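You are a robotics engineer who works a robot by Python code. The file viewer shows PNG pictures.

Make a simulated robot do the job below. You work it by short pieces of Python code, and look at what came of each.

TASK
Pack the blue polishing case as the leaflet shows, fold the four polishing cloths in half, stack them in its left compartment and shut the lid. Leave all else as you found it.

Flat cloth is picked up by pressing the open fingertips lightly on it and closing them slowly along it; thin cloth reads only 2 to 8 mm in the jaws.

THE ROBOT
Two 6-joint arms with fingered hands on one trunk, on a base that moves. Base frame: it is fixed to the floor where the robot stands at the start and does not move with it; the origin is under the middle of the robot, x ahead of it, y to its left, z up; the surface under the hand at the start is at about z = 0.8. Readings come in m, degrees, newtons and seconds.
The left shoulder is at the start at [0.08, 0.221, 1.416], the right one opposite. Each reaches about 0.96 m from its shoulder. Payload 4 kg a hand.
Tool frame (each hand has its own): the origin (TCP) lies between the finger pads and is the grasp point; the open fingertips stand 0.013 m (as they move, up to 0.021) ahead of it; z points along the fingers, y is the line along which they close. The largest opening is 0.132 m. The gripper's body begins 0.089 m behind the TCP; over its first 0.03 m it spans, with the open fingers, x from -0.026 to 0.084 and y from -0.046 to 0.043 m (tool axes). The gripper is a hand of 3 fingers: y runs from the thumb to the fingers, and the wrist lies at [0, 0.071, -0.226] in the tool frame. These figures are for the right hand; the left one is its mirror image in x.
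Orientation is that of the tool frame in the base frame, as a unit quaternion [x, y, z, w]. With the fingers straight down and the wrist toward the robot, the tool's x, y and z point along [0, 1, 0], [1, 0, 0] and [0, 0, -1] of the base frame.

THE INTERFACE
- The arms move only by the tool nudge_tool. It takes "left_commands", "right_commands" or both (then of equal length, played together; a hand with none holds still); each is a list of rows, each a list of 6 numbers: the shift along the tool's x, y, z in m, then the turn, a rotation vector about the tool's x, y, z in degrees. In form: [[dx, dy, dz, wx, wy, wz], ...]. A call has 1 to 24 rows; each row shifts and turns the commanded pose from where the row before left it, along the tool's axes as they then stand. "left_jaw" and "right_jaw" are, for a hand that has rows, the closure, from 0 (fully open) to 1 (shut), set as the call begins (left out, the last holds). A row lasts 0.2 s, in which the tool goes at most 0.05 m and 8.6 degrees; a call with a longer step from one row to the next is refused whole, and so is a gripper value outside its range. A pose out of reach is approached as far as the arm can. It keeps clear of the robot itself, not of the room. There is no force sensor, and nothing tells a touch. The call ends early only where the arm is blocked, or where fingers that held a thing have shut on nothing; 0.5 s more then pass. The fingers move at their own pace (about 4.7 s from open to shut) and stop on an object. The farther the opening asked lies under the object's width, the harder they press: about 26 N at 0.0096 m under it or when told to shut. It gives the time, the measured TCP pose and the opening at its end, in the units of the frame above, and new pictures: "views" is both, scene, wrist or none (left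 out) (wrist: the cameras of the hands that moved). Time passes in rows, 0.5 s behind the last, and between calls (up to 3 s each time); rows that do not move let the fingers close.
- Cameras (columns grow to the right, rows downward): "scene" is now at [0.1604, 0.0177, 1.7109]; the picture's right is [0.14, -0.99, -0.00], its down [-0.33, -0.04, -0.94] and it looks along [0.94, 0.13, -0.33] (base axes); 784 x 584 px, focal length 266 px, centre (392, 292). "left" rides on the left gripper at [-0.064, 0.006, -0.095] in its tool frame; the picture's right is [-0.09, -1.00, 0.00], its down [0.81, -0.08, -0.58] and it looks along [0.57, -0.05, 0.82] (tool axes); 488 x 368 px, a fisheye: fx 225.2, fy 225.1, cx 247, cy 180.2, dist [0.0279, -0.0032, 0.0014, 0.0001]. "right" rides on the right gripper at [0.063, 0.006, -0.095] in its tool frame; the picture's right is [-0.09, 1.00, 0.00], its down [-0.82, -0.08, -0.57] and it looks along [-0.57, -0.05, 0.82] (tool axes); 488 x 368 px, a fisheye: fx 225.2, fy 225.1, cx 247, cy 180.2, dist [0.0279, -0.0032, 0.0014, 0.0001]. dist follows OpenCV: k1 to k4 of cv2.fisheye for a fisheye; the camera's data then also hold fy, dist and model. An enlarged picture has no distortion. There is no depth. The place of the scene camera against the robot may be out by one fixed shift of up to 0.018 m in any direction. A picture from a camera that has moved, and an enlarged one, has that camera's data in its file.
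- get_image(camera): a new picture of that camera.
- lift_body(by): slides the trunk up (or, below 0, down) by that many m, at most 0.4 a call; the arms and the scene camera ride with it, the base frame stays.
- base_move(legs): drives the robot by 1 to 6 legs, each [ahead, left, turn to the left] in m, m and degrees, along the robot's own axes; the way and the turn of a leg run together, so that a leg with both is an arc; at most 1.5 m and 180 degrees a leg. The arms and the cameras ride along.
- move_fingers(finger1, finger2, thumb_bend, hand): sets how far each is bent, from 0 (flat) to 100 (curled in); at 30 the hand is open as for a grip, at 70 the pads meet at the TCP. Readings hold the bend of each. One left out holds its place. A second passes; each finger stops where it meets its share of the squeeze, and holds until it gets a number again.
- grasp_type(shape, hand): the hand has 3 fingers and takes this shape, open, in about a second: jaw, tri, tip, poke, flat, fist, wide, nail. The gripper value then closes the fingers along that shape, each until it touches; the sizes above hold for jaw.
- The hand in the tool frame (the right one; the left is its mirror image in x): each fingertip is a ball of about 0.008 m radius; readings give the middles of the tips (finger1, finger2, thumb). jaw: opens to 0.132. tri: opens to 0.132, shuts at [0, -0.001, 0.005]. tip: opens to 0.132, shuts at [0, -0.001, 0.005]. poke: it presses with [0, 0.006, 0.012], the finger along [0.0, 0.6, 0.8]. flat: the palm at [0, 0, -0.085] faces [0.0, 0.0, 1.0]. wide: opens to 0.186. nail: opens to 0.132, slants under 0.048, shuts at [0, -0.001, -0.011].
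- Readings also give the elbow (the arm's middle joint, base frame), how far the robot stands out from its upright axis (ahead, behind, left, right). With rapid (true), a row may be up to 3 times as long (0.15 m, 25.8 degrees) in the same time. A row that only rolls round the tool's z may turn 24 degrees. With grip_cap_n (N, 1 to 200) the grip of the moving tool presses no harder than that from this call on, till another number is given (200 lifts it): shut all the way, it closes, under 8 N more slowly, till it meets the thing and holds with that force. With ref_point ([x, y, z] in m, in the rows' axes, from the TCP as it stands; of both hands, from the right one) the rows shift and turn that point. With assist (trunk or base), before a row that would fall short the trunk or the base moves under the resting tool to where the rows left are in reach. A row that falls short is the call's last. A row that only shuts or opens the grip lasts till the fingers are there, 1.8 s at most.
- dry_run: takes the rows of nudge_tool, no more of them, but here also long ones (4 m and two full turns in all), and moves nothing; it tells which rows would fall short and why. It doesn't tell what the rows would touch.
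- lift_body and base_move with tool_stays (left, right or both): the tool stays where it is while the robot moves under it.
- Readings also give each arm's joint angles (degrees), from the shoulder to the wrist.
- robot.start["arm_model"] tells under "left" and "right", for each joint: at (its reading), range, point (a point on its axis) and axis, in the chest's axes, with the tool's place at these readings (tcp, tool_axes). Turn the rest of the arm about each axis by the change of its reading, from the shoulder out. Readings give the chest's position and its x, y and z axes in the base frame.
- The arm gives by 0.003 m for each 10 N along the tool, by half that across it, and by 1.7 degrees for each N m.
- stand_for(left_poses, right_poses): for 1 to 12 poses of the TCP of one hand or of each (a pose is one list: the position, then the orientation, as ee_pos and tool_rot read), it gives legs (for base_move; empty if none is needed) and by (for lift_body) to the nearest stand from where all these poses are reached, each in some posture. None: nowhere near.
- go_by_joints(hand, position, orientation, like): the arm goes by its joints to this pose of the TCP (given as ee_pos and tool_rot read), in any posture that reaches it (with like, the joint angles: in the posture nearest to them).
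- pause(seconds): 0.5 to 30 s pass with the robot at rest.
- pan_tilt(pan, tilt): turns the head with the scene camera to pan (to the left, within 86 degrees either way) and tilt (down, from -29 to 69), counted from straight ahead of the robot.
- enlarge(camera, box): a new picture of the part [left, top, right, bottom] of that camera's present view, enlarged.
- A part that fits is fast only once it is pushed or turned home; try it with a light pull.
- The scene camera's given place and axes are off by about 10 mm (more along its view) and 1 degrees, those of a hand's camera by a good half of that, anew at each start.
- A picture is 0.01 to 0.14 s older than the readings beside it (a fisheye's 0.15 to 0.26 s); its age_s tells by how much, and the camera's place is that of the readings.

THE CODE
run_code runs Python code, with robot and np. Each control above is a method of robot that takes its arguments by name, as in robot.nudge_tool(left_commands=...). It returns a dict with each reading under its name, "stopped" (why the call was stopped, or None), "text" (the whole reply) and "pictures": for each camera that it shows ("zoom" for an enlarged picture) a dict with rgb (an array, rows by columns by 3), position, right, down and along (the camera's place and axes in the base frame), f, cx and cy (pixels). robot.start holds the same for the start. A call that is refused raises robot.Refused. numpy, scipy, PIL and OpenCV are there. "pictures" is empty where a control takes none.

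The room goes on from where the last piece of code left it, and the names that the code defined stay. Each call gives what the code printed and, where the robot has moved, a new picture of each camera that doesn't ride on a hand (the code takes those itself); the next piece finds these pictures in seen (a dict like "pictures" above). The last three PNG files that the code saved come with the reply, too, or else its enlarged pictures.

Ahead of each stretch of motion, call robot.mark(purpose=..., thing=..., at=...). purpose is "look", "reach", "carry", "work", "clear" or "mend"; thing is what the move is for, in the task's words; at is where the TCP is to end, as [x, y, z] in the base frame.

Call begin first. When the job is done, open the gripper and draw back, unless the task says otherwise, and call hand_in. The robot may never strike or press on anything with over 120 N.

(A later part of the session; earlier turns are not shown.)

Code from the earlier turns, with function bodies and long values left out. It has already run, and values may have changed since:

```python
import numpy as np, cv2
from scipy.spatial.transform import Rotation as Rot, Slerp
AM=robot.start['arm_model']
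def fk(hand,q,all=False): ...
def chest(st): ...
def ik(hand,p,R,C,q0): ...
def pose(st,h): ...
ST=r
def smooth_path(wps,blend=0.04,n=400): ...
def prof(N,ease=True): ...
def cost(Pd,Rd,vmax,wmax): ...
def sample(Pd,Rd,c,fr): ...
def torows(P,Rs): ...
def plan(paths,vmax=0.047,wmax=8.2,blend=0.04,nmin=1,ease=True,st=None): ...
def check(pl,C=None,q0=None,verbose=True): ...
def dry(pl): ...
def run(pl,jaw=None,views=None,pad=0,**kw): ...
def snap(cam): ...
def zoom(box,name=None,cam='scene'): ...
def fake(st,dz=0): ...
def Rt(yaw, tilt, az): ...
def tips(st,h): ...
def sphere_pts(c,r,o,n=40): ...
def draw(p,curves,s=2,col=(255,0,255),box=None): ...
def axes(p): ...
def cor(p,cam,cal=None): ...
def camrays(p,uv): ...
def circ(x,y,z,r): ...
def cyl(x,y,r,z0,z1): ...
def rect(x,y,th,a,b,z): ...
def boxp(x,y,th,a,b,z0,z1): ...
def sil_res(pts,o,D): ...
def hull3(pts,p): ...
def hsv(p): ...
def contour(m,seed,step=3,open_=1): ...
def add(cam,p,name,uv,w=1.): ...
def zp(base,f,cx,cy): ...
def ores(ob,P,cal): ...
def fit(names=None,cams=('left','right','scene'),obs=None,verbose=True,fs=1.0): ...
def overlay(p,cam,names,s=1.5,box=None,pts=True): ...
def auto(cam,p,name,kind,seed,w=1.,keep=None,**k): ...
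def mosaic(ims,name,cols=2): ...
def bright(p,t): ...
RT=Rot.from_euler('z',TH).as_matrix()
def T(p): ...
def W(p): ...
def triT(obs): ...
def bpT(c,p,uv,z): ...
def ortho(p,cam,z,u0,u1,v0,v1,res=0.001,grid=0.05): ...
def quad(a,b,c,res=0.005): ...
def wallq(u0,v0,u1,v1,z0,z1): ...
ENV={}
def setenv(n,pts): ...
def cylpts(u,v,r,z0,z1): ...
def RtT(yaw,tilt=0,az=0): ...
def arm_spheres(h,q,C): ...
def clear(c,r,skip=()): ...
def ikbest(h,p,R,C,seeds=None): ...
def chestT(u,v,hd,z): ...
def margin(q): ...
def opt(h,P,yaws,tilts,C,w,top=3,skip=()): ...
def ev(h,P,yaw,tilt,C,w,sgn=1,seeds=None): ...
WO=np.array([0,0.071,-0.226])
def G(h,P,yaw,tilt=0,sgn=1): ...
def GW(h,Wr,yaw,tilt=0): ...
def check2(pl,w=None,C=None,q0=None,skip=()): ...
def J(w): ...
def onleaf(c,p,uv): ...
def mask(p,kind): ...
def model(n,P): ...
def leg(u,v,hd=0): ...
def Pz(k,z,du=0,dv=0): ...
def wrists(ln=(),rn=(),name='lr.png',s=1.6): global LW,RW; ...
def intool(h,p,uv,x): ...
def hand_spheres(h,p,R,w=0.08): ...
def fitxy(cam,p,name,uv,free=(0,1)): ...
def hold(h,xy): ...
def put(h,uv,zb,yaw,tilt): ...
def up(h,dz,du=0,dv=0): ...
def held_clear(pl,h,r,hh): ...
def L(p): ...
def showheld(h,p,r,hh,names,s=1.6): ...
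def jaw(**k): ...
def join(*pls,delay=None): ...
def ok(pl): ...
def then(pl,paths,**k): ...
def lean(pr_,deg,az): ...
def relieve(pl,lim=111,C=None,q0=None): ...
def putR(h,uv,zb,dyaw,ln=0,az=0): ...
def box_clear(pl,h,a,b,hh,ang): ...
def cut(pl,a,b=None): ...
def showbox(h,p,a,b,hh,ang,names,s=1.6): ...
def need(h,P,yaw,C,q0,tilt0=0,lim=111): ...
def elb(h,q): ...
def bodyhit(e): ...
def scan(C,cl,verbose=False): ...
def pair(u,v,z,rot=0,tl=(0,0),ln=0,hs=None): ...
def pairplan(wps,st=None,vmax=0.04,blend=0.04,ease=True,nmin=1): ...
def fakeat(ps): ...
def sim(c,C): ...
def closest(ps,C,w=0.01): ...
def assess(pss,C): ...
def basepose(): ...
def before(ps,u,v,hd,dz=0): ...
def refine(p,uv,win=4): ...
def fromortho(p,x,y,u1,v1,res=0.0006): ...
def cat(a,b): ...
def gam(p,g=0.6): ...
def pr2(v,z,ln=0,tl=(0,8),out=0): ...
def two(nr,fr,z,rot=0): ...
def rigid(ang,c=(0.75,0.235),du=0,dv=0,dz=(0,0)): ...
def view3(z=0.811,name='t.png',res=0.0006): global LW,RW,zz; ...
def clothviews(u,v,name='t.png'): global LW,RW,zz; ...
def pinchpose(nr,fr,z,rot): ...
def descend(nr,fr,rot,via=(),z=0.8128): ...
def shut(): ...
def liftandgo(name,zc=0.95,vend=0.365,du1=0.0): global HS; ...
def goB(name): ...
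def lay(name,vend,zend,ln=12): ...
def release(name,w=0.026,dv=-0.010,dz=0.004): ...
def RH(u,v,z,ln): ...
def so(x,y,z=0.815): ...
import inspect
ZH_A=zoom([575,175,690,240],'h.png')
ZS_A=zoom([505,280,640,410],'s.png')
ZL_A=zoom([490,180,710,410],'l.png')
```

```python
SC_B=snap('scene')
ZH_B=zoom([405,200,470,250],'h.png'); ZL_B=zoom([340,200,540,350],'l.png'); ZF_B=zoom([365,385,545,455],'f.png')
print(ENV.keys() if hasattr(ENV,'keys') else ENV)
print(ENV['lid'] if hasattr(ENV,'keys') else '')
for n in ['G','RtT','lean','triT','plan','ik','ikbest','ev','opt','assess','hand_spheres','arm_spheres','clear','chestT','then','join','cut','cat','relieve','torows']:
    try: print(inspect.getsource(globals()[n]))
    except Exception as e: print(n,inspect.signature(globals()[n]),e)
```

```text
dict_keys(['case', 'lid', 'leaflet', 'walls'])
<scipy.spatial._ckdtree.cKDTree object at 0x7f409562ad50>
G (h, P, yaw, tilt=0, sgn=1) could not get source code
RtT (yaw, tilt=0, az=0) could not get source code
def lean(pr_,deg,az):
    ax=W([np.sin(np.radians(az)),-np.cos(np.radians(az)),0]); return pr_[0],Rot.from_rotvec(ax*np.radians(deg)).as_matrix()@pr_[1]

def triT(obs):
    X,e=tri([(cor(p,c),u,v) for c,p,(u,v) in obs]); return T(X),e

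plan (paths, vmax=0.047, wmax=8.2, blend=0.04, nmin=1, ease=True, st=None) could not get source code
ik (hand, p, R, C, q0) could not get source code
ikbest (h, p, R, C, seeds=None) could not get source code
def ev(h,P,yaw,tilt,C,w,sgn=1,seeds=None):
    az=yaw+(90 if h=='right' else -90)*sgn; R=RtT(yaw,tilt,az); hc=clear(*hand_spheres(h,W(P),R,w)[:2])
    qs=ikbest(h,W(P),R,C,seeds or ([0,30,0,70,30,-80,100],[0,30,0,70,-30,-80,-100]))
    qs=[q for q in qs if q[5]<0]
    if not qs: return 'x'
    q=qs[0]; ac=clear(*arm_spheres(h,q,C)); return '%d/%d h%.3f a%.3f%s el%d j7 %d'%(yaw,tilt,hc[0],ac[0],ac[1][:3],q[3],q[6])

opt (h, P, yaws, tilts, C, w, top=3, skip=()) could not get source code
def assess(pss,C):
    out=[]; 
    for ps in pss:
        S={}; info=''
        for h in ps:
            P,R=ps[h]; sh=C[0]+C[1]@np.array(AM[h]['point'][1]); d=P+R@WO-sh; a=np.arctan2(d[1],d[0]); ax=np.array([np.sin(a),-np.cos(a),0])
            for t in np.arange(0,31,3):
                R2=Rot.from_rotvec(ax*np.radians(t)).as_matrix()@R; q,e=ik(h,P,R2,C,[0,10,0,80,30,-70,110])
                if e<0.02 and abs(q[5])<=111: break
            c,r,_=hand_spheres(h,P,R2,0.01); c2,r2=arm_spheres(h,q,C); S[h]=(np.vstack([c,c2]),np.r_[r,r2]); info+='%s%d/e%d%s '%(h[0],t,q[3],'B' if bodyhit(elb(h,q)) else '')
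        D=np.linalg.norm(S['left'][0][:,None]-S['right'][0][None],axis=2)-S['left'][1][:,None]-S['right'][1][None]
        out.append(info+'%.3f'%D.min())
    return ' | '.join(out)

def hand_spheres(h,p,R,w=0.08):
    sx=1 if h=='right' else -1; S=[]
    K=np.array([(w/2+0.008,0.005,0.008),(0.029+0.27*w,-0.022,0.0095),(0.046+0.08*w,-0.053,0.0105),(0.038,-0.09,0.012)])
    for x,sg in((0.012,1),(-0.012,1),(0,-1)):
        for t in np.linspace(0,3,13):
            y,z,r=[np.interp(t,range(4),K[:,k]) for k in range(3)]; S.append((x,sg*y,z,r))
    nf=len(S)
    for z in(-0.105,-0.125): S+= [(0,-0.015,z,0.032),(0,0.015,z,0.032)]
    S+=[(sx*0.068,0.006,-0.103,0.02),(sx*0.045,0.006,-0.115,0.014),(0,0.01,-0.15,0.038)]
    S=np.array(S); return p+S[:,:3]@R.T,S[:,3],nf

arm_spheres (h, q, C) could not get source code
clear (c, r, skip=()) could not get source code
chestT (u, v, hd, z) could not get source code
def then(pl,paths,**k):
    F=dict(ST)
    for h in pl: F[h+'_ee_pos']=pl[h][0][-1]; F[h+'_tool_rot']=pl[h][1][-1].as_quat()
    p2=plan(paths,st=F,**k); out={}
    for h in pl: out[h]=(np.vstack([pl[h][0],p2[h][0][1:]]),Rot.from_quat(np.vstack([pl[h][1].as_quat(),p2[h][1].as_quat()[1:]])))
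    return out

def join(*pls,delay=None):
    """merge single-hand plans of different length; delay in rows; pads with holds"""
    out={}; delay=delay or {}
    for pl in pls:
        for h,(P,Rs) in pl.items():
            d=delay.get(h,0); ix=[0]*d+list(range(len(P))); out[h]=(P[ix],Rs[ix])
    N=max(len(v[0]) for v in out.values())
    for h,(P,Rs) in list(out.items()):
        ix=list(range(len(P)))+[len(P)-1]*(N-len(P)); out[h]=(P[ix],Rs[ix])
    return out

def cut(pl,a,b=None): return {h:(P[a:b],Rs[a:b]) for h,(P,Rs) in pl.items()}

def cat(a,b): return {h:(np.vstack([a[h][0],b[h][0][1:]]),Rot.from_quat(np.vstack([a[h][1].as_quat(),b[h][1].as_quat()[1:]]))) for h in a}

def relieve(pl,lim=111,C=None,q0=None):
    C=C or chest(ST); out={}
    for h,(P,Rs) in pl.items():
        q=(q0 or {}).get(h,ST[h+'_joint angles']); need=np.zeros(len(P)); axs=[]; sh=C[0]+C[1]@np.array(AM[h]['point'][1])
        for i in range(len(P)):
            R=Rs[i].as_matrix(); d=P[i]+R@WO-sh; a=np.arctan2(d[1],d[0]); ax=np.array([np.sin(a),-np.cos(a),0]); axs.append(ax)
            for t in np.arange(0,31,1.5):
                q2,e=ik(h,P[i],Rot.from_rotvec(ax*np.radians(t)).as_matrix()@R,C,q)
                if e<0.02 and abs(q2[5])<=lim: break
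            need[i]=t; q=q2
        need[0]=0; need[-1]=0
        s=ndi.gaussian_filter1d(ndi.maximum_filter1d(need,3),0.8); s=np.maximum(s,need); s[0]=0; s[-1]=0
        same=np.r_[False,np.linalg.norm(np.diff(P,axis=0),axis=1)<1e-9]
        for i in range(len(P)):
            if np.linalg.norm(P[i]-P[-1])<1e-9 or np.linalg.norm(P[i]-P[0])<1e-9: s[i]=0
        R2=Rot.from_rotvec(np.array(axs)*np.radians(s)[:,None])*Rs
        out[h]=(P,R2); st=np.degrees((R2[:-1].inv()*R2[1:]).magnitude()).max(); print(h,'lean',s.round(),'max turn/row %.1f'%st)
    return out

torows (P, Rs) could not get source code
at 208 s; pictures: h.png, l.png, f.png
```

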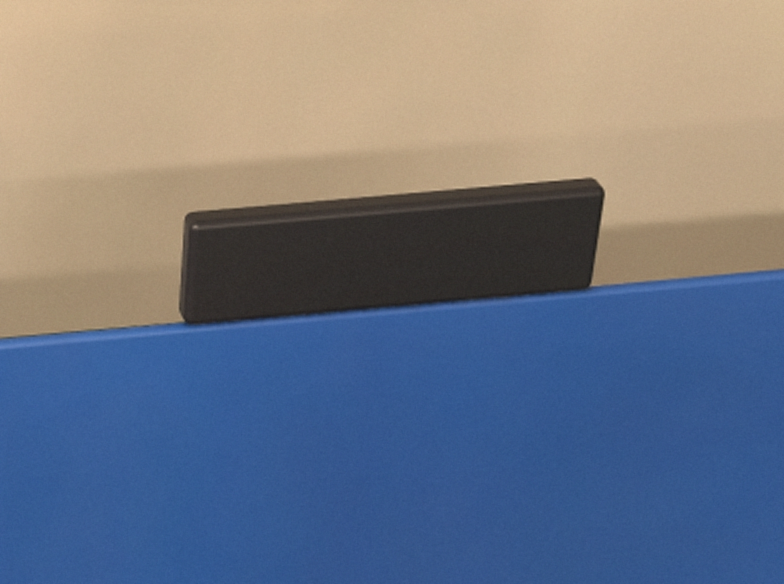

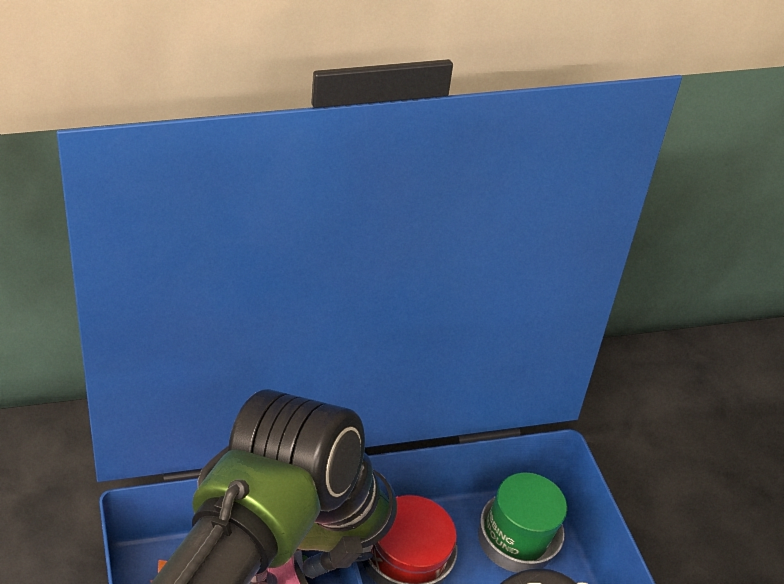

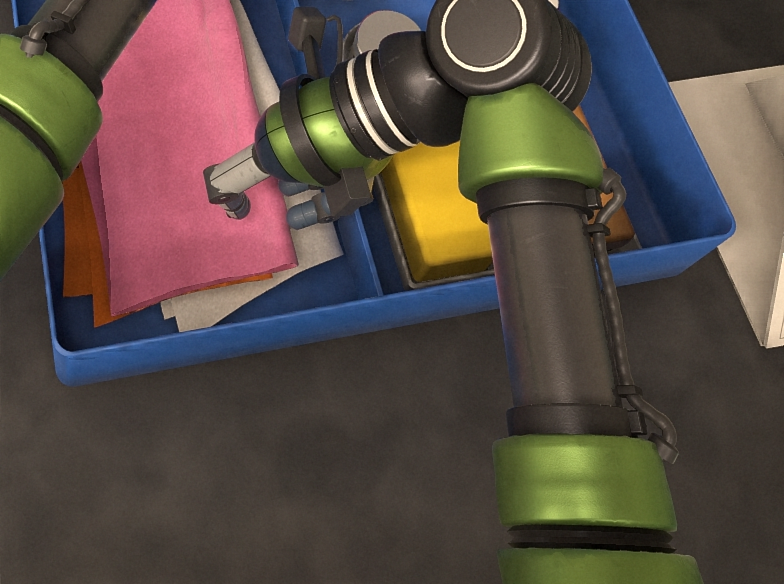

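```python
pts={'tab TL front':((ZH_A,(238,239)),(ZH_B,(196,227))),
'tab TR front':((ZH_A,(427,219)),(ZH_B,(601,194))),
'tab TL back':((ZH_A,(227,235)),(ZH_B,(186,214))),
'tab BL front':((ZH_A,(212,293)),(ZH_B,(192,322))),
'tab BR':((ZH_A,(399,273)),(ZH_B,(591,288))),
'lid TL':((ZL_A,(274,86)),(ZL_B,(60,132))),
'lid TR':((ZL_A,(598,49)),(ZL_B,(682,78))),
'lid BL':((ZL_A,(186,309)),(ZL_B,(97,482))),
'lid BR':((ZL_A,(445,265)),(ZL_B,(579,419))),
'hinge L':((ZS_A,(217,92)),(ZL_B,(164,477))),
'hinge R l':((ZS_A,(501,45)),(ZL_B,(459,439))),
'hinge R r':((ZS_A,(548,39)),(ZL_B,(521,432))),
}
for k,o in pts.items(): print(k,*triT([('scene',p,uv) for p,uv in o]))
print('front-left rim',triT([('scene',ZS_A,(420,516)),('scene',ZF_B,(62,354))]))
print(chest(ST), ST['left_joint angles'],ST['right_joint angles'])
for h in ('left','right'): print(h,AM[h]['range'] if 'range' in AM[h] else AM[h].keys())
print(WO)
d=ENV['lid'].data; print(len(d),T(d[0]),T(d[-1]))
```

```text
tab TL front [1.0047 0.2183 1.2653] [0.0006, 0.0006]
tab TR front [1.0044 0.121  1.2653] [0.0006, 0.0006]
tab TL back [1.0097 0.2194 1.2649] [0.0002, 0.0002]
tab BL front [1.     0.2179 1.2418] [0.0003, 0.0003]
tab BR [0.9995 0.1201 1.2417] [0.0001, 0.0001]
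lid TL [0.9983 0.3983 1.2417] [0.0008, 0.0008]
lid TR [ 0.9999 -0.0599  1.2403] [0.0009, 0.0009]
lid BL [0.9351 0.4008 0.8994] [0.0005, 0.0005]
lid BR [ 0.9446 -0.0656  0.8893] [0.001, 0.001]
hinge L [0.932  0.3403 0.8973] [0.0001, 0.0001]
hinge R l [0.9342 0.0597 0.8949] [0.0002, 0.0002]
hinge R r [ 0.9446 -0.0104  0.8764] [0.0006, 0.0006]
front-left rim (array([0.5821, 0.394 , 0.8919]), [0.0004, 0.0004])
(array([0.1975, 0.4685, 1.46  ]), array([[ 0.9993, -0.0376,  0.0022],
       [ 0.0376,  0.9993, -0.0008],
       [-0.0022,  0.0009,  1.    ]])) [-32.3, 28.3, 0.0, 59.3, 18.1, -64.6, 123.3] [2.4, -6.5, 0.0, 100.3, 52.2, -101.4, 85.7]
left [[-107.0, 107.0], [-66.0, 124.0], [0.0, 0.0], [2.0, 147.0], [-164.0, 164.0], [-115.0, 115.0], [-172.0, 172.0]]
right [[-107.0, 107.0], [-66.0, 124.0], [0.0, 0.0], [2.0, 147.0], [-164.0, 164.0], [-115.0, 115.0], [-172.0, 172.0]]
[ 0.     0.071 -0.226]
6792 [ 0.935 -0.06   0.897] [1.   0.22 1.28]
at 208 s; pictures: none, as the robot has not moved
```

```python
import time
HU,HZ=0.934,0.896
def lidframe(th):
    t=np.radians(th); r=np.array([-np.cos(t),0,np.sin(t)]); n=np.array([np.sin(t),0,np.cos(t)]); return r,n
def tabpose(th,beta,phi,sg=1,r0=0.362,v0=0.17,n0=0.005):
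    """beta>0: hand comes from the left; phi>0: the hand's body stands on the outer side of the lid; sg=1: fingers on the outer side"""
    r,n=lidframe(th); vv=np.array([0,1.,0]); b=np.radians(beta); f=np.radians(phi)
    a=np.cos(b)*r+np.sin(b)*vv; z=-(np.cos(f)*a+np.sin(f)*n); y=sg*(np.cos(f)*n-np.sin(f)*a); x=np.cross(y,z)
    P=np.array([HU,v0,HZ])+r0*r+n0*n-0.004*z
    return W(P),RT@np.c_[x,y,z]
C=chest(ST)
t0=time.time()
print(ik('right',*tabpose(50,0,0),C,[0,10,0,80,30,-70,110]),time.time()-t0)
print(ikbest('right',*tabpose(50,0,0),C),time.time()-t0)
print(RT, chestT(0.285,0.42,-10,1.46))
print(ST['text'][:1500] if 'text' in ST else ST.keys())
```

```text
(array([  -4.7351,  -11.286 ,    0.    ,  147.    ,    0.6114, -115.    ,   -4.0411]), 8.80132061798761) 0.017333984375
[] 0.06033754348754883
[[ 0.9806 -0.1959  0.    ]
 [ 0.1959  0.9806  0.    ]
 [ 0.      0.      1.    ]] (array([0.2027, 0.4685, 1.46  ]), array([[ 0.9997, -0.0227,  0.    ],
       [ 0.0227,  0.9997,  0.    ],
       [ 0.    ,  0.    ,  1.    ]]))
clock: 207.5
left_ee_pos: [0.7809, 0.3995, 0.8617]
left_tool_rot: [-0.09, 0.988, 0.111, 0.06]
left_gripper_width: 0.0259
left_shape: jaw
left_bend: [62.0, 62.0, 62.0]
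left_fingertips: [[-0.0113, 0.0217, 0.0056], [0.012, 0.0204, 0.005], [-0.0002, -0.0219, 0.0038]]
left_joint angles: [-32.3, 28.3, 0.0, 59.3, 18.1, -64.6, 123.3]
left_elbow: [0.449, 0.587, 1.148]
right_ee_pos: [0.6008, 0.3643, 0.8615]
right_tool_rot: [0.989, 0.099, -0.01, -0.107]
right_gripper_width: 0.0247
right_shape: jaw
right_bend: [62.0, 62.0, 62.0]
right_fingertips: [[0.0122, 0.0206, 0.005], [-0.0119, 0.021, 0.0053], [-0.0012, -0.0213, 0.0038]]
right_joint angles: [2.4, -6.5, 0.0, 100.3, 52.2, -101.4, 85.7]
right_elbow: [0.278, 0.252, 1.083]
left joints allow a turn about the tool's z of: [60.0, -30.0]
right joints allow a turn about the tool's z of: [80.0, -20.0]
trunk travel left (down, up): [-0.713, 0.127]
robot x, y, heading: [0.1975, 0.4682, 2.2]
stands out: [0.66, 0.29, 0.32, 0.3]
chest position: [0.1975, 0.4685, 1.46]
chest axes: [[0.9993, 0.0376, -0.0022], [-0.0376, 0.9993, 0.0009], [0.0022, -0.0008, 1.0]]
head pan, tilt: [0.1, 50.0]
at 208 s; pictures: none, as the robot has not moved
```

```python
for h in ('left','right'):
    print(h)
    for k,v in AM[h].items(): print(' ',k,v)
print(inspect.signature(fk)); print(fk('right',ST['right_joint angles'],True))
```

```text
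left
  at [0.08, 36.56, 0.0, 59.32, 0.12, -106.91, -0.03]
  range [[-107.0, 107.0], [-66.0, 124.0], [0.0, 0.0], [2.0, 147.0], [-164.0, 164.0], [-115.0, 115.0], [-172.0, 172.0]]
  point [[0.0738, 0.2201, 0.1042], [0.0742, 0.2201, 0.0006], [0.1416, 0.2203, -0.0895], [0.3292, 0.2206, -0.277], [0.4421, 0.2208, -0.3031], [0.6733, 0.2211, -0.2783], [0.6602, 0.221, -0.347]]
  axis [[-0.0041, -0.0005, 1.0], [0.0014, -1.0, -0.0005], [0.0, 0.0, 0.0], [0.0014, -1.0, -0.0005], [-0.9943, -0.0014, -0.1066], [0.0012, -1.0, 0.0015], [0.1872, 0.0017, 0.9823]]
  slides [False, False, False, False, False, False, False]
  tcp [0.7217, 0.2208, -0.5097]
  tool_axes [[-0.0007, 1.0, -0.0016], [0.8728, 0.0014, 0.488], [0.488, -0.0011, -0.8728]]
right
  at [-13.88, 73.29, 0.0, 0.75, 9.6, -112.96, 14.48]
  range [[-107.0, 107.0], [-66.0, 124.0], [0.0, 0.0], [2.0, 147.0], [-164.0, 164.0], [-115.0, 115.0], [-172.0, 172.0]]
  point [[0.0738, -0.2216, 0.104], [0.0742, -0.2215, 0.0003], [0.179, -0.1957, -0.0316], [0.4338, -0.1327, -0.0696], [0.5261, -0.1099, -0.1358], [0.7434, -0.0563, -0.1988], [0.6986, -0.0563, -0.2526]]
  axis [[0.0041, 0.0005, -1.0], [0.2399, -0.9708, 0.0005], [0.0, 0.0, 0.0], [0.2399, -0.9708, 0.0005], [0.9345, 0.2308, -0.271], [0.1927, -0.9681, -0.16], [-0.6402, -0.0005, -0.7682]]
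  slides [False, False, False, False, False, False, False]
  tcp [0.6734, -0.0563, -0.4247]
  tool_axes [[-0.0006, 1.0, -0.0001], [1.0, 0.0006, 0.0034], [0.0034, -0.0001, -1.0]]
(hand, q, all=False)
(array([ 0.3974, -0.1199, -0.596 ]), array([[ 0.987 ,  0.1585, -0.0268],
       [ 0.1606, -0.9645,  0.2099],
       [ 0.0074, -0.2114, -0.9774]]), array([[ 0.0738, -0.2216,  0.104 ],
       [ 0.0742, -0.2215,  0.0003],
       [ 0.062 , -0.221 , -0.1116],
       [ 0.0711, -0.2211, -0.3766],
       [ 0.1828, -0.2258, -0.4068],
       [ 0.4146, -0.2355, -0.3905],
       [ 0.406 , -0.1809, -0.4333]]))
at 208 s; pictures: none, as the robot has not moved
```

```python
def rotm(ax,ang): return Rot.from_rotvec(np.asarray(ax)[None]*np.radians(np.atleast_1d(ang))[:,None]).as_matrix()
GEO={}
for h in('left','right'):
    q=[0,0,0,90,0,0,0]; p0,R0,pts=fk(h,q,True); axs=[]
    for j in range(7):
        q2=list(q); q2[j]+=10; axs.append(Rot.from_matrix(fk(h,q2)[1]@R0.T).as_rotvec()/np.radians(10))
    GEO[h]=dict(p0=p0,R0=R0,pts=pts,ax=np.array(axs),wo=R0.T@(pts[5]-p0)); print(h,np.round(axs,3),GEO[h]['wo'])
def bik(h,P,R,C,s6=-1):
    """P (n,3), R (n,3,3) world -> q (n,7), elbow in chest frame"""
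    g=GEO[h]; Pc=(P-C[0])@C[1]; Rc=np.einsum('ji,njk->nik',C[1],R); w=Pc+Rc@g['wo']; pts=g['pts']; sh=pts[1]; d=w-sh
    yaw=np.degrees(np.arctan2(d[:,1],d[:,0])); rho=np.hypot(d[:,0],d[:,1]); D=np.hypot(rho,d[:,2])
    e0=pts[3]-sh; f0=pts[5]-pts[3]; L1=np.hypot(e0[0],e0[2]); L2=np.hypot(f0[0],f0[2]); a1=np.arctan2(e0[2],e0[0]); a2=np.arctan2(f0[2],f0[0])
    c=(D**2-L1**2-L2**2)/(2*L1*L2); bend=np.arccos(np.clip(c,-1,1)); up1=np.arctan2(d[:,2],rho)-np.arctan2(L2*np.sin(bend),L1+L2*np.cos(bend))
    q2=np.degrees(up1-a1); q4=90+np.degrees(bend-(a2-a1)); q1=yaw*np.sign(g['ax'][0][2])
    R1=rotm([0,0,1],yaw); R3=R1@rotm([0,-1,0],q2+q4-90)
    M=np.einsum('nji,njk->nik',R3,Rc)@g['R0'].T
    a5,a6,a7=g['ax'][4:7]; a5=a5/np.linalg.norm(a5); a6=a6-a5*(a6@a5); a6/=np.linalg.norm(a6); Bm=np.c_[a5,a6,np.cross(a5,a6)]
    M=Bm.T@M@Bm; E=Rot.from_matrix(M).as_euler('XYX',degrees=True)
    if s6<0: E=np.c_[E[:,0]+180,-E[:,1],E[:,2]+180]
    E[:,2]*=np.sign(a7@a5); E=(E+180)%360-180
    q=np.c_[q1,q2,0*q1,q4,E]; el=sh+np.c_[L1*np.cos(up1)*np.cos(np.radians(yaw)),L1*np.cos(up1)*np.sin(np.radians(yaw)),L1*np.sin(up1)]
    q[np.abs(c)>1,3]=-50
    return q,el
for h in('left','right'):
    P,R=pose(ST,h); print(bik(h,P[None],R[None],chest(ST)),ST[h+'_joint angles'])
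```

```text
left [[-0.004 -0.     1.   ]
 [ 0.    -1.    -0.001]
 [ 0.     0.     0.   ]
 [ 0.    -1.    -0.001]
 [-1.    -0.    -0.004]
 [ 0.    -1.    -0.001]
 [-1.    -0.    -0.004]] [-0.      0.0707 -0.2256]
right [[ 0.004  0.    -1.   ]
 [ 0.    -1.    -0.   ]
 [-0.     0.    -0.   ]
 [ 0.    -1.    -0.   ]
 [ 1.     0.     0.004]
 [ 0.    -1.    -0.   ]
 [ 1.    -0.     0.004]] [-0.0001  0.0708 -0.2257]
(array([[-31.9306,  29.0498,  -0.    ,  57.6875,  18.4119, -63.9993, 122.5927]]), array([[ 0.258 ,  0.1056, -0.3079]])) [-32.3, 28.3, 0.0, 59.3, 18.1, -64.6, 123.3]
(array([[   2.3341,   -5.8892,    0.    ,   99.4143,   52.2135, -101.3512,   85.6932]]), array([[ 0.0751, -0.2215, -0.3766]])) [2.4, -6.5, 0.0, 100.3, 52.2, -101.4, 85.7]
at 208 s; pictures: none, as the robot has not moved
```

```python
THS=np.array([100.7,90,80,70,60,50,40,30,20,10,0]); BS=np.arange(-60,61,10); FS=np.arange(-40,41,10)
GRID={}
for sg in(1,-1):
    ps=[tabpose(t,b,f,sg) for t in THS for b in BS for f in FS]; GRID[sg]=(np.array([p[0] for p in ps]),np.array([p[1] for p in ps]))
def feas(h,sg,C,s6):
    P,R=GRID[sg]; q,el=bik(h,P,R,C,s6); w=P+R@WO; wt=w@RT; wc=(w-C[0])@C[1]
    m=np.min([110-np.abs(q[:,5]),np.abs(q[:,5])-12,q[:,3]-22,140-q[:,3],q[:,1]+40,100-np.abs(q[:,0]),155-np.abs(q[:,4]),163-np.abs(q[:,6])],axis=0)
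    bad=((np.abs(el[:,1])<0.2)&(el[:,0]<-0.01))|((np.abs(el[:,1])<0.135)&(el[:,0]<0.05))|(wt[:,2]<0.9)|(wt[:,0]>1.04)|((wc[:,0]<0.24)&(np.abs(wc[:,1])<0.22))
    bad|=(wt[:,1]<-0.0)&(wt[:,2]<1.15)&(wt[:,0]>0.42)
    m[bad]=-99; return m.reshape(len(THS),len(BS),len(FS)),q.reshape(len(THS),len(BS),len(FS),7)
res=[]
for (bu,bv,hd) in [(0.2854,0.4207,-9.1),(0.2,0.42,-9),(0.15,0.42,-9),(0.28,0.3,0),(0.22,0.3,0),(0.28,0.17,0),(0.22,0.17,0),(0.28,0.55,-10),(0.22,0.55,-10)]:
  for z in(1.26,1.36,1.46,1.58):
    C=chestT(bu,bv,hd,z)
    for h in('left','right'):
      for sg in(1,-1):
        for s6 in(-1,1):
            m,q=feas(h,sg,C,s6); fm=[np.abs(FS[(m[i]>0).any(0)]).min() if (m[i]>0).any() else 99 for i in range(len(THS))]
            if max(fm)<99: print(bu,bv,hd,z,h,sg,s6,fm)
```

```text
4(0), np.int64(10), np.int64(20), np.int64(20)]
0.22 0.17 0 1.58 left 1 -1 [np.int64(30), np.int64(30), np.int64(30), np.int64(30), np.int64(20), np.int64(10), np.int64(0), np.int64(0), np.int64(0), np.int64(0), np.int64(20)]
0.22 0.17 0 1.58 left 1 1 [np.int64(40), np.int64(30), np.int64(30), np.int64(30), np.int64(40), np.int64(20), np.int64(0), np.int64(0), np.int64(0), np.int64(0), np.int64(20)]
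0.22 0.17 0 1.58 right 1 -1 [np.int64(30), np.int64(30), np.int64(30), np.int64(30), np.int64(20), np.int64(10), np.int64(0), np.int64(0), np.int64(10), np.int64(0), np.int64(20)]
0.22 0.17 0 1.58 right 1 1 [np.int64(40), np.int64(30), np.int64(30), np.int64(30), np.int64(40), np.int64(20), np.int64(0), np.int64(0), np.int64(10), np.int64(0), np.int64(20)]
0.28 0.55 -10 1.26 left 1 -1 [np.int64(30), np.int64(10), np.int64(10), np.int64(10), np.int64(20), np.int64(10), np.int64(10), np.int64(0), np.int64(0), np.int64(0), np.int64(0)]
0.28 0.55 -10 1.26 left 1 1 [np.int64(30), np.int64(10), np.int64(10), np.int64(10), np.int64(20), np.int64(10), np.int64(30), np.int64(20), np.int64(10), np.int64(0), np.int64(0)]
0.28 0.55 -10 1.26 left -1 -1 [np.int64(0), np.int64(0), np.int64(0), np.int64(0), np.int64(0), np.int64(0), np.int64(0), np.int64(0), np.int64(0), np.int64(0), np.int64(20)]
0.28 0.55 -10 1.26 left -1 1 [np.int64(30), np.int64(10), np.int64(0), np.int64(0), np.int64(0), np.int64(0), np.int64(0), np.int64(0), np.int64(0), np.int64(0), np.int64(20)]
0.28 0.55 -10 1.26 right -1 -1 [np.int64(0), np.int64(0), np.int64(0), np.int64(0), np.int64(0), np.int64(20), np.int64(20), np.int64(0), np.int64(0), np.int64(0), np.int64(20)]
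0.28 0.55 -10 1.26 right -1 1 [np.int64(0), np.int64(0), np.int64(0), np.int64(0), np.int64(0), np.int64(0), np.int64(0), np.int64(0), np.int64(0), np.int64(0), np.int64(20)]
0.28 0.55 -10 1.36 left 1 -1 [np.int64(30), np.int64(10), np.int64(0), np.int64(10), np.int64(10), np.int64(0), np.int64(0), np.int64(0), np.int64(0), np.int64(0), np.int64(0)]
0.28 0.55 -10 1.36 left 1 1 [np.int64(30), np.int64(10), np.int64(0), np.int64(10), np.int64(10), np.int64(0), np.int64(0), np.int64(10), np.int64(0), np.int64(0), np.int64(0)]
0.28 0.55 -10 1.36 left -1 -1 [np.int64(0), np.int64(0), np.int64(0), np.int64(0), np.int64(0), np.int64(0), np.int64(0), np.int64(0), np.int64(0), np.int64(0), np.int64(20)]
0.28 0.55 -10 1.36 left -1 1 [np.int64(10), np.int64(10), np.int64(0), np.int64(0), np.int64(0), np.int64(0), np.int64(0), np.int64(0), np.int64(0), np.int64(0), np.int64(20)]
0.28 0.55 -10 1.36 right -1 -1 [np.int64(0), np.int64(0), np.int64(0), np.int64(0), np.int64(0), np.int64(20), np.int64(0), np.int64(0), np.int64(0), np.int64(0), np.int64(30)]
0.28 0.55 -10 1.36 right -1 1 [np.int64(0), np.int64(0), np.int64(0), np.int64(0), np.int64(0), np.int64(0), np.int64(0), np.int64(0), np.int64(0), np.int64(0), np.int64(30)]
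0.28 0.55 -10 1.46 left 1 -1 [np.int64(30), np.int64(10), np.int64(0), np.int64(0), np.int64(0), np.int64(0), np.int64(0), np.int64(0), np.int64(0), np.int64(0), np.int64(0)]
0.28 0.55 -10 1.46 left 1 1 [np.int64(30), np.int64(10), np.int64(0), np.int64(0), np.int64(0), np.int64(0), np.int64(0), np.int64(10), np.int64(0), np.int64(0), np.int64(0)]
0.28 0.55 -10 1.46 left -1 -1 [np.int64(0), np.int64(0), np.int64(0), np.int64(0), np.int64(0), np.int64(0), np.int64(0), np.int64(0), np.int64(0), np.int64(0), np.int64(20)]
0.28 0.55 -10 1.46 left -1 1 [np.int64(10), np.int64(10), np.int64(0), np.int64(0), np.int64(0), np.int64(0), np.int64(0), np.int64(0), np.int64(0), np.int64(0), np.int64(20)]
0.28 0.55 -10 1.46 right -1 -1 [np.int64(0), np.int64(0), np.int64(0), np.int64(0), np.int64(10), np.int64(0), np.int64(0), np.int64(0), np.int64(0), np.int64(0), np.int64(20)]
0.28 0.55 -10 1.46 right -1 1 [np.int64(0), np.int64(0), np.int64(0), np.int64(0), np.int64(0), np.int64(0), np.int64(0), np.int64(0), np.int64(0), np.int64(0), np.int64(20)]
0.28 0.55 -10 1.58 left 1 -1 [np.int64(40), np.int64(10), np.int64(0), np.int64(0), np.int64(0), np.int64(0), np.int64(0), np.int64(0), np.int64(0), np.int64(0), np.int64(20)]
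0.28 0.55 -10 1.58 left 1 1 [np.int64(40), np.int64(20), np.int64(0), np.int64(0), np.int64(0), np.int64(0), np.int64(20), np.int64(10), np.int64(0), np.int64(0), np.int64(20)]
0.28 0.55 -10 1.58 right 1 -1 [np.int64(40), np.int64(40), np.int64(40), np.int64(30), np.int64(30), np.int64(20), np.int64(0), np.int64(0), np.int64(0), np.int64(0), np.int64(0)]
0.28 0.55 -10 1.58 right -1 -1 [np.int64(0), np.int64(0), np.int64(0), np.int64(0), np.int64(0), np.int64(0), np.int64(0), np.int64(0), np.int64(0), np.int64(0), np.int64(20)]
0.28 0.55 -10 1.58 right -1 1 [np.int64(0), np.int64(0), np.int64(0), np.int64(0), np.int64(0), np.int64(0), np.int64(0), np.int64(0), np.int64(0), np.int64(0), np.int64(20)]
0.22 0.55 -10 1.26 left -1 -1 [np.int64(10), np.int64(0), np.int64(0), np.int64(0), np.int64(0), np.int64(0), np.int64(0), np.int64(0), np.int64(0), np.int64(0), np.int64(20)]
0.22 0.55 -10 1.26 left -1 1 [np.int64(30), np.int64(20), np.int64(10), np.int64(0), np.int64(0), np.int64(0), np.int64(0), np.int64(0), np.int64(0), np.int64(0), np.int64(20)]
0.22 0.55 -10 1.26 right -1 -1 [np.int64(0), np.int64(0), np.int64(0), np.int64(0), np.int64(0), np.int64(0), np.int64(20), np.int64(0), np.int64(0), np.int64(0), np.int64(20)]
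0.22 0.55 -10 1.26 right -1 1 [np.int64(0), np.int64(0), np.int64(0), np.int64(0), np.int64(0), np.int64(0), np.int64(0), np.int64(0), np.int64(0), np.int64(0), np.int64(20)]
0.22 0.55 -10 1.36 left 1 -1 [np.int64(40), np.int64(20), np.int64(0), np.int64(0), np.int64(0), np.int64(0), np.int64(0), np.int64(0), np.int64(0), np.int64(0), np.int64(0)]
0.22 0.55 -10 1.36 left 1 1 [np.int64(40), np.int64(20), np.int64(0), np.int64(0), np.int64(0), np.int64(0), np.int64(0), np.int64(10), np.int64(0), np.int64(0), np.int64(0)]
0.22 0.55 -10 1.36 left -1 -1 [np.int64(10), np.int64(0), np.int64(0), np.int64(0), np.int64(0), np.int64(0), np.int64(0), np.int64(0), np.int64(0), np.int64(0), np.int64(20)]
0.22 0.55 -10 1.36 left -1 1 [np.int64(30), np.int64(10), np.int64(0), np.int64(0), np.int64(0), np.int64(0), np.int64(0), np.int64(0), np.int64(0), np.int64(0), np.int64(20)]
0.22 0.55 -10 1.36 right -1 -1 [np.int64(0), np.int64(0), np.int64(0), np.int64(0), np.int64(0), np.int64(20), np.int64(0), np.int64(0), np.int64(0), np.int64(0), np.int64(20)]
0.22 0.55 -10 1.36 right -1 1 [np.int64(0), np.int64(0), np.int64(0), np.int64(0), np.int64(0), np.int64(0), np.int64(0), np.int64(0), np.int64(0), np.int64(0), np.int64(20)]
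0.22 0.55 -10 1.46 left -1 -1 [np.int64(10), np.int64(0), np.int64(0), np.int64(0), np.int64(0), np.int64(0), np.int64(0), np.int64(0), np.int64(0), np.int64(0), np.int64(20)]
0.22 0.55 -10 1.46 left -1 1 [np.int64(30), np.int64(10), np.int64(0), np.int64(0), np.int64(0), np.int64(0), np.int64(0), np.int64(0), np.int64(0), np.int64(0), np.int64(20)]
0.22 0.55 -10 1.46 right 1 -1 [np.int64(40), np.int64(40), np.int64(40), np.int64(40), np.int64(40), np.int64(30), np.int64(20), np.int64(0), np.int64(0), np.int64(0), np.int64(0)]
0.22 0.55 -10 1.46 right -1 -1 [np.int64(0), np.int64(0), np.int64(0), np.int64(0), np.int64(10), np.int64(0), np.int64(0), np.int64(0), np.int64(0), np.int64(0), np.int64(20)]
0.22 0.55 -10 1.46 right -1 1 [np.int64(0), np.int64(0), np.int64(0), np.int64(0), np.int64(0), np.int64(0), np.int64(0), np.int64(0), np.int64(0), np.int64(0), np.int64(20)]
0.22 0.55 -10 1.58 right 1 -1 [np.int64(40), np.int64(40), np.int64(40), np.int64(30), np.int64(30), np.int64(20), np.int64(0), np.int64(0), np.int64(0), np.int64(0), np.int64(0)]
0.22 0.55 -10 1.58 right -1 -1 [np.int64(10), np.int64(10), np.int64(10), np.int64(0), np.int64(0), np.int64(0), np.int64(0), np.int64(0), np.int64(0), np.int64(0), np.int64(20)]
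0.22 0.55 -10 1.58 right -1 1 [np.int64(10), np.int64(0), np.int64(0), np.int64(0), np.int64(0), np.int64(0), np.int64(0), np.int64(0), np.int64(0), np.int64(0), np.int64(20)]
at 208 s; pictures: none, as the robot has not moved
```

```python
C=chest(ST)
for h in('left','right'):
  for sg in(1,-1):
    m,q=feas(h,sg,C,-1); print(h,sg,' cols: phi -40..40 per theta',THS)
    for j,b in enumerate(BS): print('%4d '%b+' '.join(''.join('#' if x>8 else '+' if x>0 else '.' for x in m[i,j]) for i in range(len(THS))))
```

```text
left 1  cols: phi -40..40 per theta [100.7  90.   80.   70.   60.   50.   40.   30.   20.   10.    0. ]
 -60 ......... ......... ......... ......... ......... ......... ......... ......... ......... ......+++ .......+#
 -50 ......... ......... ......... ......... ......... ......... ......... ......... ......... ......+++ .......##
 -40 ......... ......... ......... ......... ......... ......... ......... ......... ......... .....++++ ......+##
 -30 ......... ......... ......... ......... ......... ......... ......... ......... .+....... ....+++++ ......###
 -20 ......... ......... ......... ......... ......... ......... ......... ......... +++...... ..+#+++++ .....####
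 -10 ......... ......... ......... ......... ......... ......... +........ ++....... ##+++.... .+####+++ ....#####
   0 ......... ......... ......... ......... ......... +........ #+....... ##+...... ####++... +######+. ...######
  10 ......... ......... ......... ......... ......... ......... ......... ......... ......... ......... .........
  20 ......... ......... ......... ......... +........ .+....... ...+..... ......... ......... ......... .........
  30 ......... ......... ......... +........ #+....... ##+...... ...#..... .....+... ......... ........+ .........
  40 ++....... +........ +........ #+....... ##+...... ###+..... ...#+.... .....+... ......... ........+ .........
  50 #++...... #+....... #+....... ##+...... ###...... ####..... ..###.... ....##... ......#+. ........+ .........
  60 ##+...... ##+...... ##+...... ###+..... ###+..... ####+.... .####+... ...###+.. .....##+. .......#+ ........#
left -1  cols: phi -40..40 per theta [100.7  90.   80.   70.   60.   50.   40.   30.   20.   10.    0. ]
 -60 ......... .+....... .++...... ++#...... ###+..... ##+...... ......... ......... ......... ......... .........
 -50 +........ .+....... ++++..... ####+.... ####+.... ###+..... ++....... ......... ......... ......... .........
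 -40 +........ ++#...... ++##+.... #####++.. ####++... ####+.... #+++..... ......... ......... ......... .........
 -30 ++....... ++##..... ######... #####++.. #####+... #####+... ####++... ......... ......... ......... .........
 -20 ##....... ####+.... ######+.. #####++.. #####++.. ######+.. ######+.. .+++++++. ......++. ......... .........
 -10 ###...... #####+... ######++. #####++.. ######+.. ######++. #######++ +#######+ ...++###+ ......++# .......++
   0 ####..... ######... ######+++ ######+.. ######++. ....###+. ######.#+ +#######. ..+###### ....+#### ......+##
  10 ####..... #######.. ######+++ ######++. #######+. ....####+ .......## ......... ......... ......... .........
  20 #####.... ########. ########+ #######++ ########+ ....##### .......## ......... ......... ......... .........
  30 ######... ########. ######### ########+ ######### ....##### ......### ......... ......... ......... .........
  40 ######... ########+ ######### ######### ######### ...###### ......### ........# ......... ......... .........
  50 ######... ######### ######### ######### ######### ..####### .....#### .......## ......... ......... .........
  60 ######... ########+ ######### ######### ######### ########+ ....++#++ ......++. ........+ ......... .........
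right 1  cols: phi -40..40 per theta [100.7  90.   80.   70.   60.   50.   40.   30.   20.   10.    0. ]
 -60 ......... ......... ......... ......... ......... ......... ......... ......... ......... ......... ......#..
 -50 ......... ......... ......... ......... ......... ......... ......... +........ +........ .....+... ...#.....
 -40 ......... ......... ......... ......... ......... ......... ......... ......... ......... ......... .........
 -30 ......... ......... ......... ......... ......... ......... ......... ......... ......... ......... .........
 -20 ......... ......... ......... ......... ......... ......... ......... ......... ......... ......... .........
 -10 ......... ......... ......... ......... ......... ......... ......... ......... ......... ........+ .........
   0 ......... ......... ......... ......... ......... ......... ......... ......... ......... ......... .........
  10 ......... ......... ......... ......... ......... ......... ......... ......... ......... ......... .........
  20 ......... ......... ......... ......... ......... ......... ......... ......... ......... ......... .........
  30 ......... ......... ......... ......... ......... ......... ......... ......... ......... ........+ .........
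  40 ......... ......... ......... ......... ......... ......... ......... ......... ......... ......... .........
  50 ......... ......... ......... ......... ......... +........ ......... ......... ......... ......... .........
  60 ......... ......... ......... ......... ......... ......... ......... ......... ......... ......... ........#
right -1  cols: phi -40..40 per theta [100.7  90.   80.   70.   60.   50.   40.   30.   20.   10.    0. ]
 -60 ###+..... ###++.... #+++..... ......... #+....... .###+.... ..#.###++ .##...#++ ..+...... ......... .........
 -50 ###+..... ##+++.... ++++..... ......... #+....... ..##+.... ...####+. ...#..##+ ..++....+ ........+ .........
 -40 #+++..... ++++..... ++....... ......... .+....... ...++.... ....++++. ......+++ ......... ......... .........
 -30 ++....... ++....... ......... ......... ......... ......... ......... ......... ......... ......... .........
 -20 ......... ......... ......... ......... +........ ......... ......... ......... ......... ......... .........
 -10 ......... ......... ......... ......... ......... ......... ......... ......... ......... ......... .........
   0 ......... ......... ......... ......... ......... ......... ......... ......... ......... ......... .........
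  10 ......... ......... ......... ......... ......... ......... ......... ......... ......... ......... .........
  20 ......... ......... ......... ......... ......... ......... ......... ......... ......... ......... .........
  30 +++...... ++++..... ++....... ......... +........ ......... ......... ......... ......... ......... .........
  40 ##++..... ##+++.... ++++++... ......... ++....... ...+..... ......... ......... ......... ......... .........
  50 ###++.... ###+++... #+++++... ......... ++....... ..#++.... .....+++. .......++ ......... ......... .........
  60 ####+.... ####++... ##++++... ......... #+....... ####+.... ....###++ ......##+ ........+ ......... .........
at 208 s; pictures: none, as the robot has not moved
```

```python
def bodygap(h,P,R,el,C):
    w=((P+R@WO)-C[0])@C[1]; t=np.linspace(0,1,6)[None,:,None]; S=el[:,None]*(1-t)+w[:,None]*t
    return np.hypot(np.maximum(S[...,0]+0.06,0),np.maximum(np.abs(S[...,1])-0.12,0)).min(1)-0.06
def dp(h,sg,C,s6=-1):
    P,R=GRID[sg]; q,el=bik(h,P,R,C,s6); wt=(P+R@WO)@RT
    m=np.min([112-np.abs(q[:,5]),np.abs(q[:,5])-15,q[:,3]-20,143-q[:,3],q[:,1]+50,100-np.abs(q[:,0]),160-np.abs(q[:,4]),168-np.abs(q[:,6])],axis=0); g=bodygap(h,P,R,el,C)
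    bad=(m<0)|(g<0.02)|(wt[:,2]<0.9)|(wt[:,0]>1.04)|((wt[:,1]<-0.0)&(wt[:,2]<1.15)&(wt[:,0]>0.42))
    Bq,Fq=np.meshgrid(BS,FS,indexing='ij'); base=((Bq/30.)**2+(Fq/25.)**4).ravel(); n=len(base)
    c=(np.tile(base,len(THS))+(np.maximum(15-m,0)/7)**2+(np.maximum(0.08-g,0)/0.03)**2+1e4*bad).reshape(len(THS),n); q=q.reshape(len(THS),n,7)
    D=c[0]; bk=[]; BF=np.c_[Bq.ravel(),Fq.ravel()]; sm=((BF[:,None]-BF[None])**2).sum(2)/300
    for i in range(1,len(THS)):
        tr=((q[i][:,None]-q[i-1][None])**2).sum(2)/900+sm+D[None]; bk.append(tr.argmin(1)); D=tr.min(1)+c[i]
    k=D.argmin(); tot=D[k]; path=[k]
    for b in bk[::-1]: path.append(b[path[-1]])
    path=path[::-1]; g=g.reshape(len(THS),n)
    return tot,BF[path],np.array([q[i,k] for i,k in enumerate(path)]),min(g[i,k] for i,k in enumerate(path))
res=[]
for bu in(0.2854,0.22,0.16,0.12):
 for bv,hd in((0.4207,-9.1),(0.52,-9.1),(0.3,-9.1),(0.2,-9.1)):
  for z in(1.36,1.46,1.56):
    C=chestT(bu,bv,hd,z)
    for h in('left','right'):
      for sg in(1,-1):
        tot,bf,q,g=dp(h,sg,C)
        if tot<1e3: res.append((tot,bu,bv,z,h,sg,bf,q,g))
res.sort(key=lambda r:r[0])
for r in res[:14]+[r for r in res if r[2]==0.4207][:14]: print('%.1f'%r[0],r[1:6],'b',r[6][:,0],'f',r[6][:,1],'gap %.2f'%r[8],'q0',r[7][0].round(),'q1',r[7][-1].round())
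```

```text
7.8 (0.2854, 0.4207, 1.36, 'left', -1) b [0 0 0 0 0 0 0 0 0 0 0] f [-20 -10 -10 -10   0   0   0   0   0  10  20] gap 0.08 q0 [ -33.   76.   -0.   48.  -31.  -84. -146.] q1 [ -89.   14.   -0.   66. -109. -101.  -84.]
8.6 (0.2854, 0.52, 1.36, 'left', -1) b [20 10  0  0  0  0  0  0  0  0 10] f [-20 -10 -10   0   0   0   0   0   0  10  20] gap 0.08 q0 [ -35.   80.   -0.   36.  -26.  -72. -125.] q1 [ -88.   26.   -0.   49. -110.  -92.  -75.]
8.6 (0.22, 0.4207, 1.36, 'left', -1) b [20 10  0  0  0  0  0  0  0  0  0] f [-20 -10 -10   0   0   0   0   0   0  10  20] gap 0.09 q0 [ -26.   76.   -0.   45.  -18.  -73. -135.] q1 [ -81.   13.   -0.   67. -110.  -93.  -81.]
8.8 (0.2854, 0.4207, 1.46, 'left', -1) b [ 0  0  0  0  0  0  0  0  0 10 10] f [-20 -10   0   0   0   0   0   0  10  10  20] gap 0.08 q0 [ -33.   65.   -0.   52.  -31.  -79. -143.] q1 [ -90.   15.   -0.   46. -108.  -98.  -63.]
8.9 (0.22, 0.3, 1.46, 'left', -1) b [0 0 0 0 0 0 0 0 0 0 0] f [-20 -10 -10 -10 -10   0  10  10  10  10  20] gap 0.09 q0 [ -22.   61.   -0.   61.  -23.  -78. -154.] q1 [ -81.   -0.   -0.   66. -108.  -98.  -68.]
9.0 (0.22, 0.4207, 1.46, 'left', -1) b [10  0  0  0  0  0  0  0  0  0 10] f [-20 -10   0   0   0   0   0   0   0  10  20] gap 0.10 q0 [ -28.   73.   -0.   36.  -25.  -65. -135.] q1 [ -81.   14.   -0.   48. -112.  -91.  -60.]
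9.9 (0.22, 0.3, 1.36, 'left', -1) b [10 10 10 10 10  0  0  0  0  0  0] f [-20 -10 -10 -10 -10   0   0  10  10  10  20] gap 0.09 q0 [ -19.   68.   -0.   64.  -16.  -85. -151.] q1 [ -81.   -6.   -0.   90. -110.  -92.  -85.]
9.9 (0.16, 0.3, 1.46, 'left', -1) b [10  0  0  0  0  0  0  0  0  0  0] f [-20 -10 -10 -10 -10 -10   0  10  10  10  20] gap 0.10 q0 [ -17.   69.   -0.   43.  -16.  -66. -148.] q1 [ -71.    1.   -0.   65. -112.  -89.  -64.]
10.5 (0.2854, 0.52, 1.46, 'left', -1) b [20 10  0  0  0  0  0  0 10 20 30] f [-20 -10 -10   0   0   0   0   0   0  10  20] gap 0.08 q0 [ -35.   70.   -0.   41.  -27.  -66. -122.] q1 [ -85.   19.   -0.   40. -120.  -80.  -52.]
10.6 (0.22, 0.3, 1.56, 'left', -1) b [ 0  0  0  0  0  0  0  0  0 10 20] f [-20 -10 -10 -10 -10   0   0   0   0  10  20] gap 0.09 q0 [ -22.   54.   -0.   58.  -24.  -69. -150.] q1 [ -78.    1.   -0.   43. -120.  -90.  -40.]
10.7 (0.16, 0.3, 1.36, 'left', -1) b [10 10 10 10 10  0  0  0  0  0  0] f [-20 -10 -10 -10 -10 -10   0  10  10  10  20] gap 0.10 q0 [ -17.   80.   -0.   39.  -15.  -71. -149.] q1 [ -71.   -5.   -0.   90. -111.  -83.  -81.]
11.7 (0.2854, 0.3, 1.46, 'left', -1) b [ 0  0  0  0  0  0  0  0  0  0 10] f [-10 -10 -10 -10 -10   0  10  10  10  20  20] gap 0.06 q0 [ -23.   59.   -0.   69.  -20.  -93. -155.] q1 [ -93.   -6.   -0.   72. -108. -100.  -69.]
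11.9 (0.22, 0.52, 1.36, 'left', -1) b [40 20 10  0  0  0  0  0  0  0 10] f [-20 -10   0   0   0   0   0   0   0  10  20] gap 0.11 q0 [ -29.   79.   -0.   34.  -15.  -57. -115.] q1 [ -81.   25.   -0.   50. -112.  -86.  -73.]
12.1 (0.22, 0.2, 1.56, 'left', -1) b [10 10 10  0  0  0  0  0  0  0 10] f [-20 -10 -10 -10 -10   0  10  10  10  10  20] gap 0.09 q0 [ -11.   44.   -0.   77.  -10.  -72. -155.] q1 [ -80.   -9.   -0.   53. -111.  -97.  -44.]
7.8 (0.2854, 0.4207, 1.36, 'left', -1) b [0 0 0 0 0 0 0 0 0 0 0] f [-20 -10 -10 -10   0   0   0   0   0  10  20] gap 0.08 q0 [ -33.   76.   -0.   48.  -31.  -84. -146.] q1 [ -89.   14.   -0.   66. -109. -101.  -84.]
8.6 (0.22, 0.4207, 1.36, 'left', -1) b [20 10  0  0  0  0  0  0  0  0  0] f [-20 -10 -10   0   0   0   0   0   0  10  20] gap 0.09 q0 [ -26.   76.   -0.   45.  -18.  -73. -135.] q1 [ -81.   13.   -0.   67. -110.  -93.  -81.]
8.8 (0.2854, 0.4207, 1.46, 'left', -1) b [ 0  0  0  0  0  0  0  0  0 10 10] f [-20 -10   0   0   0   0   0   0  10  10  20] gap 0.08 q0 [ -33.   65.   -0.   52.  -31.  -79. -143.] q1 [ -90.   15.   -0.   46. -108.  -98.  -63.]
9.0 (0.22, 0.4207, 1.46, 'left', -1) b [10  0  0  0  0  0  0  0  0  0 10] f [-20 -10   0   0   0   0   0   0   0  10  20] gap 0.10 q0 [ -28.   73.   -0.   36.  -25.  -65. -135.] q1 [ -81.   14.   -0.   48. -112.  -91.  -60.]
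12.4 (0.2854, 0.4207, 1.56, 'left', -1) b [ 0  0  0  0  0  0  0  0 10 20 30] f [-20 -10   0   0   0   0   0  10  10  20  30] gap 0.08 q0 [ -33.   58.   -0.   49.  -33.  -71. -137.] q1 [ -86.    9.   -0.   43. -114.  -77.  -47.]
12.4 (0.16, 0.4207, 1.36, 'left', -1) b [40 20 10  0  0  0  0  0  0  0  0] f [-20 -10   0   0   0   0   0   0   0  10  20] gap 0.11 q0 [ -19.   77.   -0.   37.   -6.  -57. -125.] q1 [ -74.   14.   -0.   66. -111.  -86.  -79.]
12.9 (0.16, 0.4207, 1.46, 'left', -1) b [20 10  0  0  0  0  0  0  0  0 10] f [-30 -20 -10 -10 -10 -10   0   0   0  10  20] gap 0.12 q0 [ -25.   73.   -0.   30.  -30.  -50. -123.] q1 [ -72.   15.   -0.   46. -116.  -84.  -57.]
13.7 (0.22, 0.4207, 1.56, 'left', -1) b [20 10  0  0  0  0  0  0  0 10 20] f [-20 -10 -10 -10 -10 -10 -10   0  10  20  30] gap 0.10 q0 [ -26.   60.   -0.   44.  -21.  -57. -129.] q1 [ -78.   18.   -0.   29. -113.  -81.  -43.]
17.2 (0.12, 0.4207, 1.36, 'left', -1) b [50 30 20 10  0  0  0  0  0  0  0] f [-30 -20 -10 -10 -10 -10 -10   0   0  10  20] gap 0.12 q0 [ -19.   74.   -0.   38.  -15.  -47. -110.] q1 [ -69.   15.   -0.   65. -112.  -82.  -76.]
18.5 (0.12, 0.4207, 1.46, 'left', -1) b [50 30 20 10  0  0  0  0  0  0 10] f [-30 -20 -10 -10 -10 -10 -10 -10   0  10  20] gap 0.13 q0 [ -19.   67.   -0.   36.  -18.  -37. -106.] q1 [ -67.   17.   -0.   44. -119.  -81.  -54.]
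18.6 (0.16, 0.4207, 1.56, 'left', -1) b [30 20 10  0  0  0  0  0 10 20 30] f [-30 -20 -10 -10 -10 -10 -10   0  10  20  30] gap 0.11 q0 [ -23.   63.   -0.   33.  -30.  -40. -112.] q1 [ -65.   11.   -0.   39. -130.  -64.  -37.]
27.7 (0.2854, 0.4207, 1.56, 'left', 1) b [50 50 50 40 30 20 10 10 10 10 10] f [-20 -20 -20 -20 -20 -20 -10 -10   0  10  20] gap 0.09 q0 [ -14.   57.   -0.   41.   59. -102.   30.] q1 [-83.  12.  -0.  57. -32. -68.  94.]
29.9 (0.22, 0.4207, 1.56, 'left', 1) b [60 50 50 40 30 20 10 10 10 10 10] f [-30 -20 -20 -20 -20 -20 -10 -10   0  10  20] gap 0.10 q0 [-12.  61.  -0.  28.  63. -86.  19.] q1 [-74.  13.  -0.  56. -32. -64.  87.]
31.5 (0.12, 0.4207, 1.56, 'left', -1) b [60 30 20 10  0  0  0  0 10 20 30] f [-30 -20 -10 -10 -10 -10 -10   0  10  20  30] gap 0.12 q0 [-18.  63.  -0.  23. -27. -18. -86.] q1 [ -59.   14.   -0.   34. -136.  -62.  -32.]
at 208 s; pictures: none, as the robot has not moved
```

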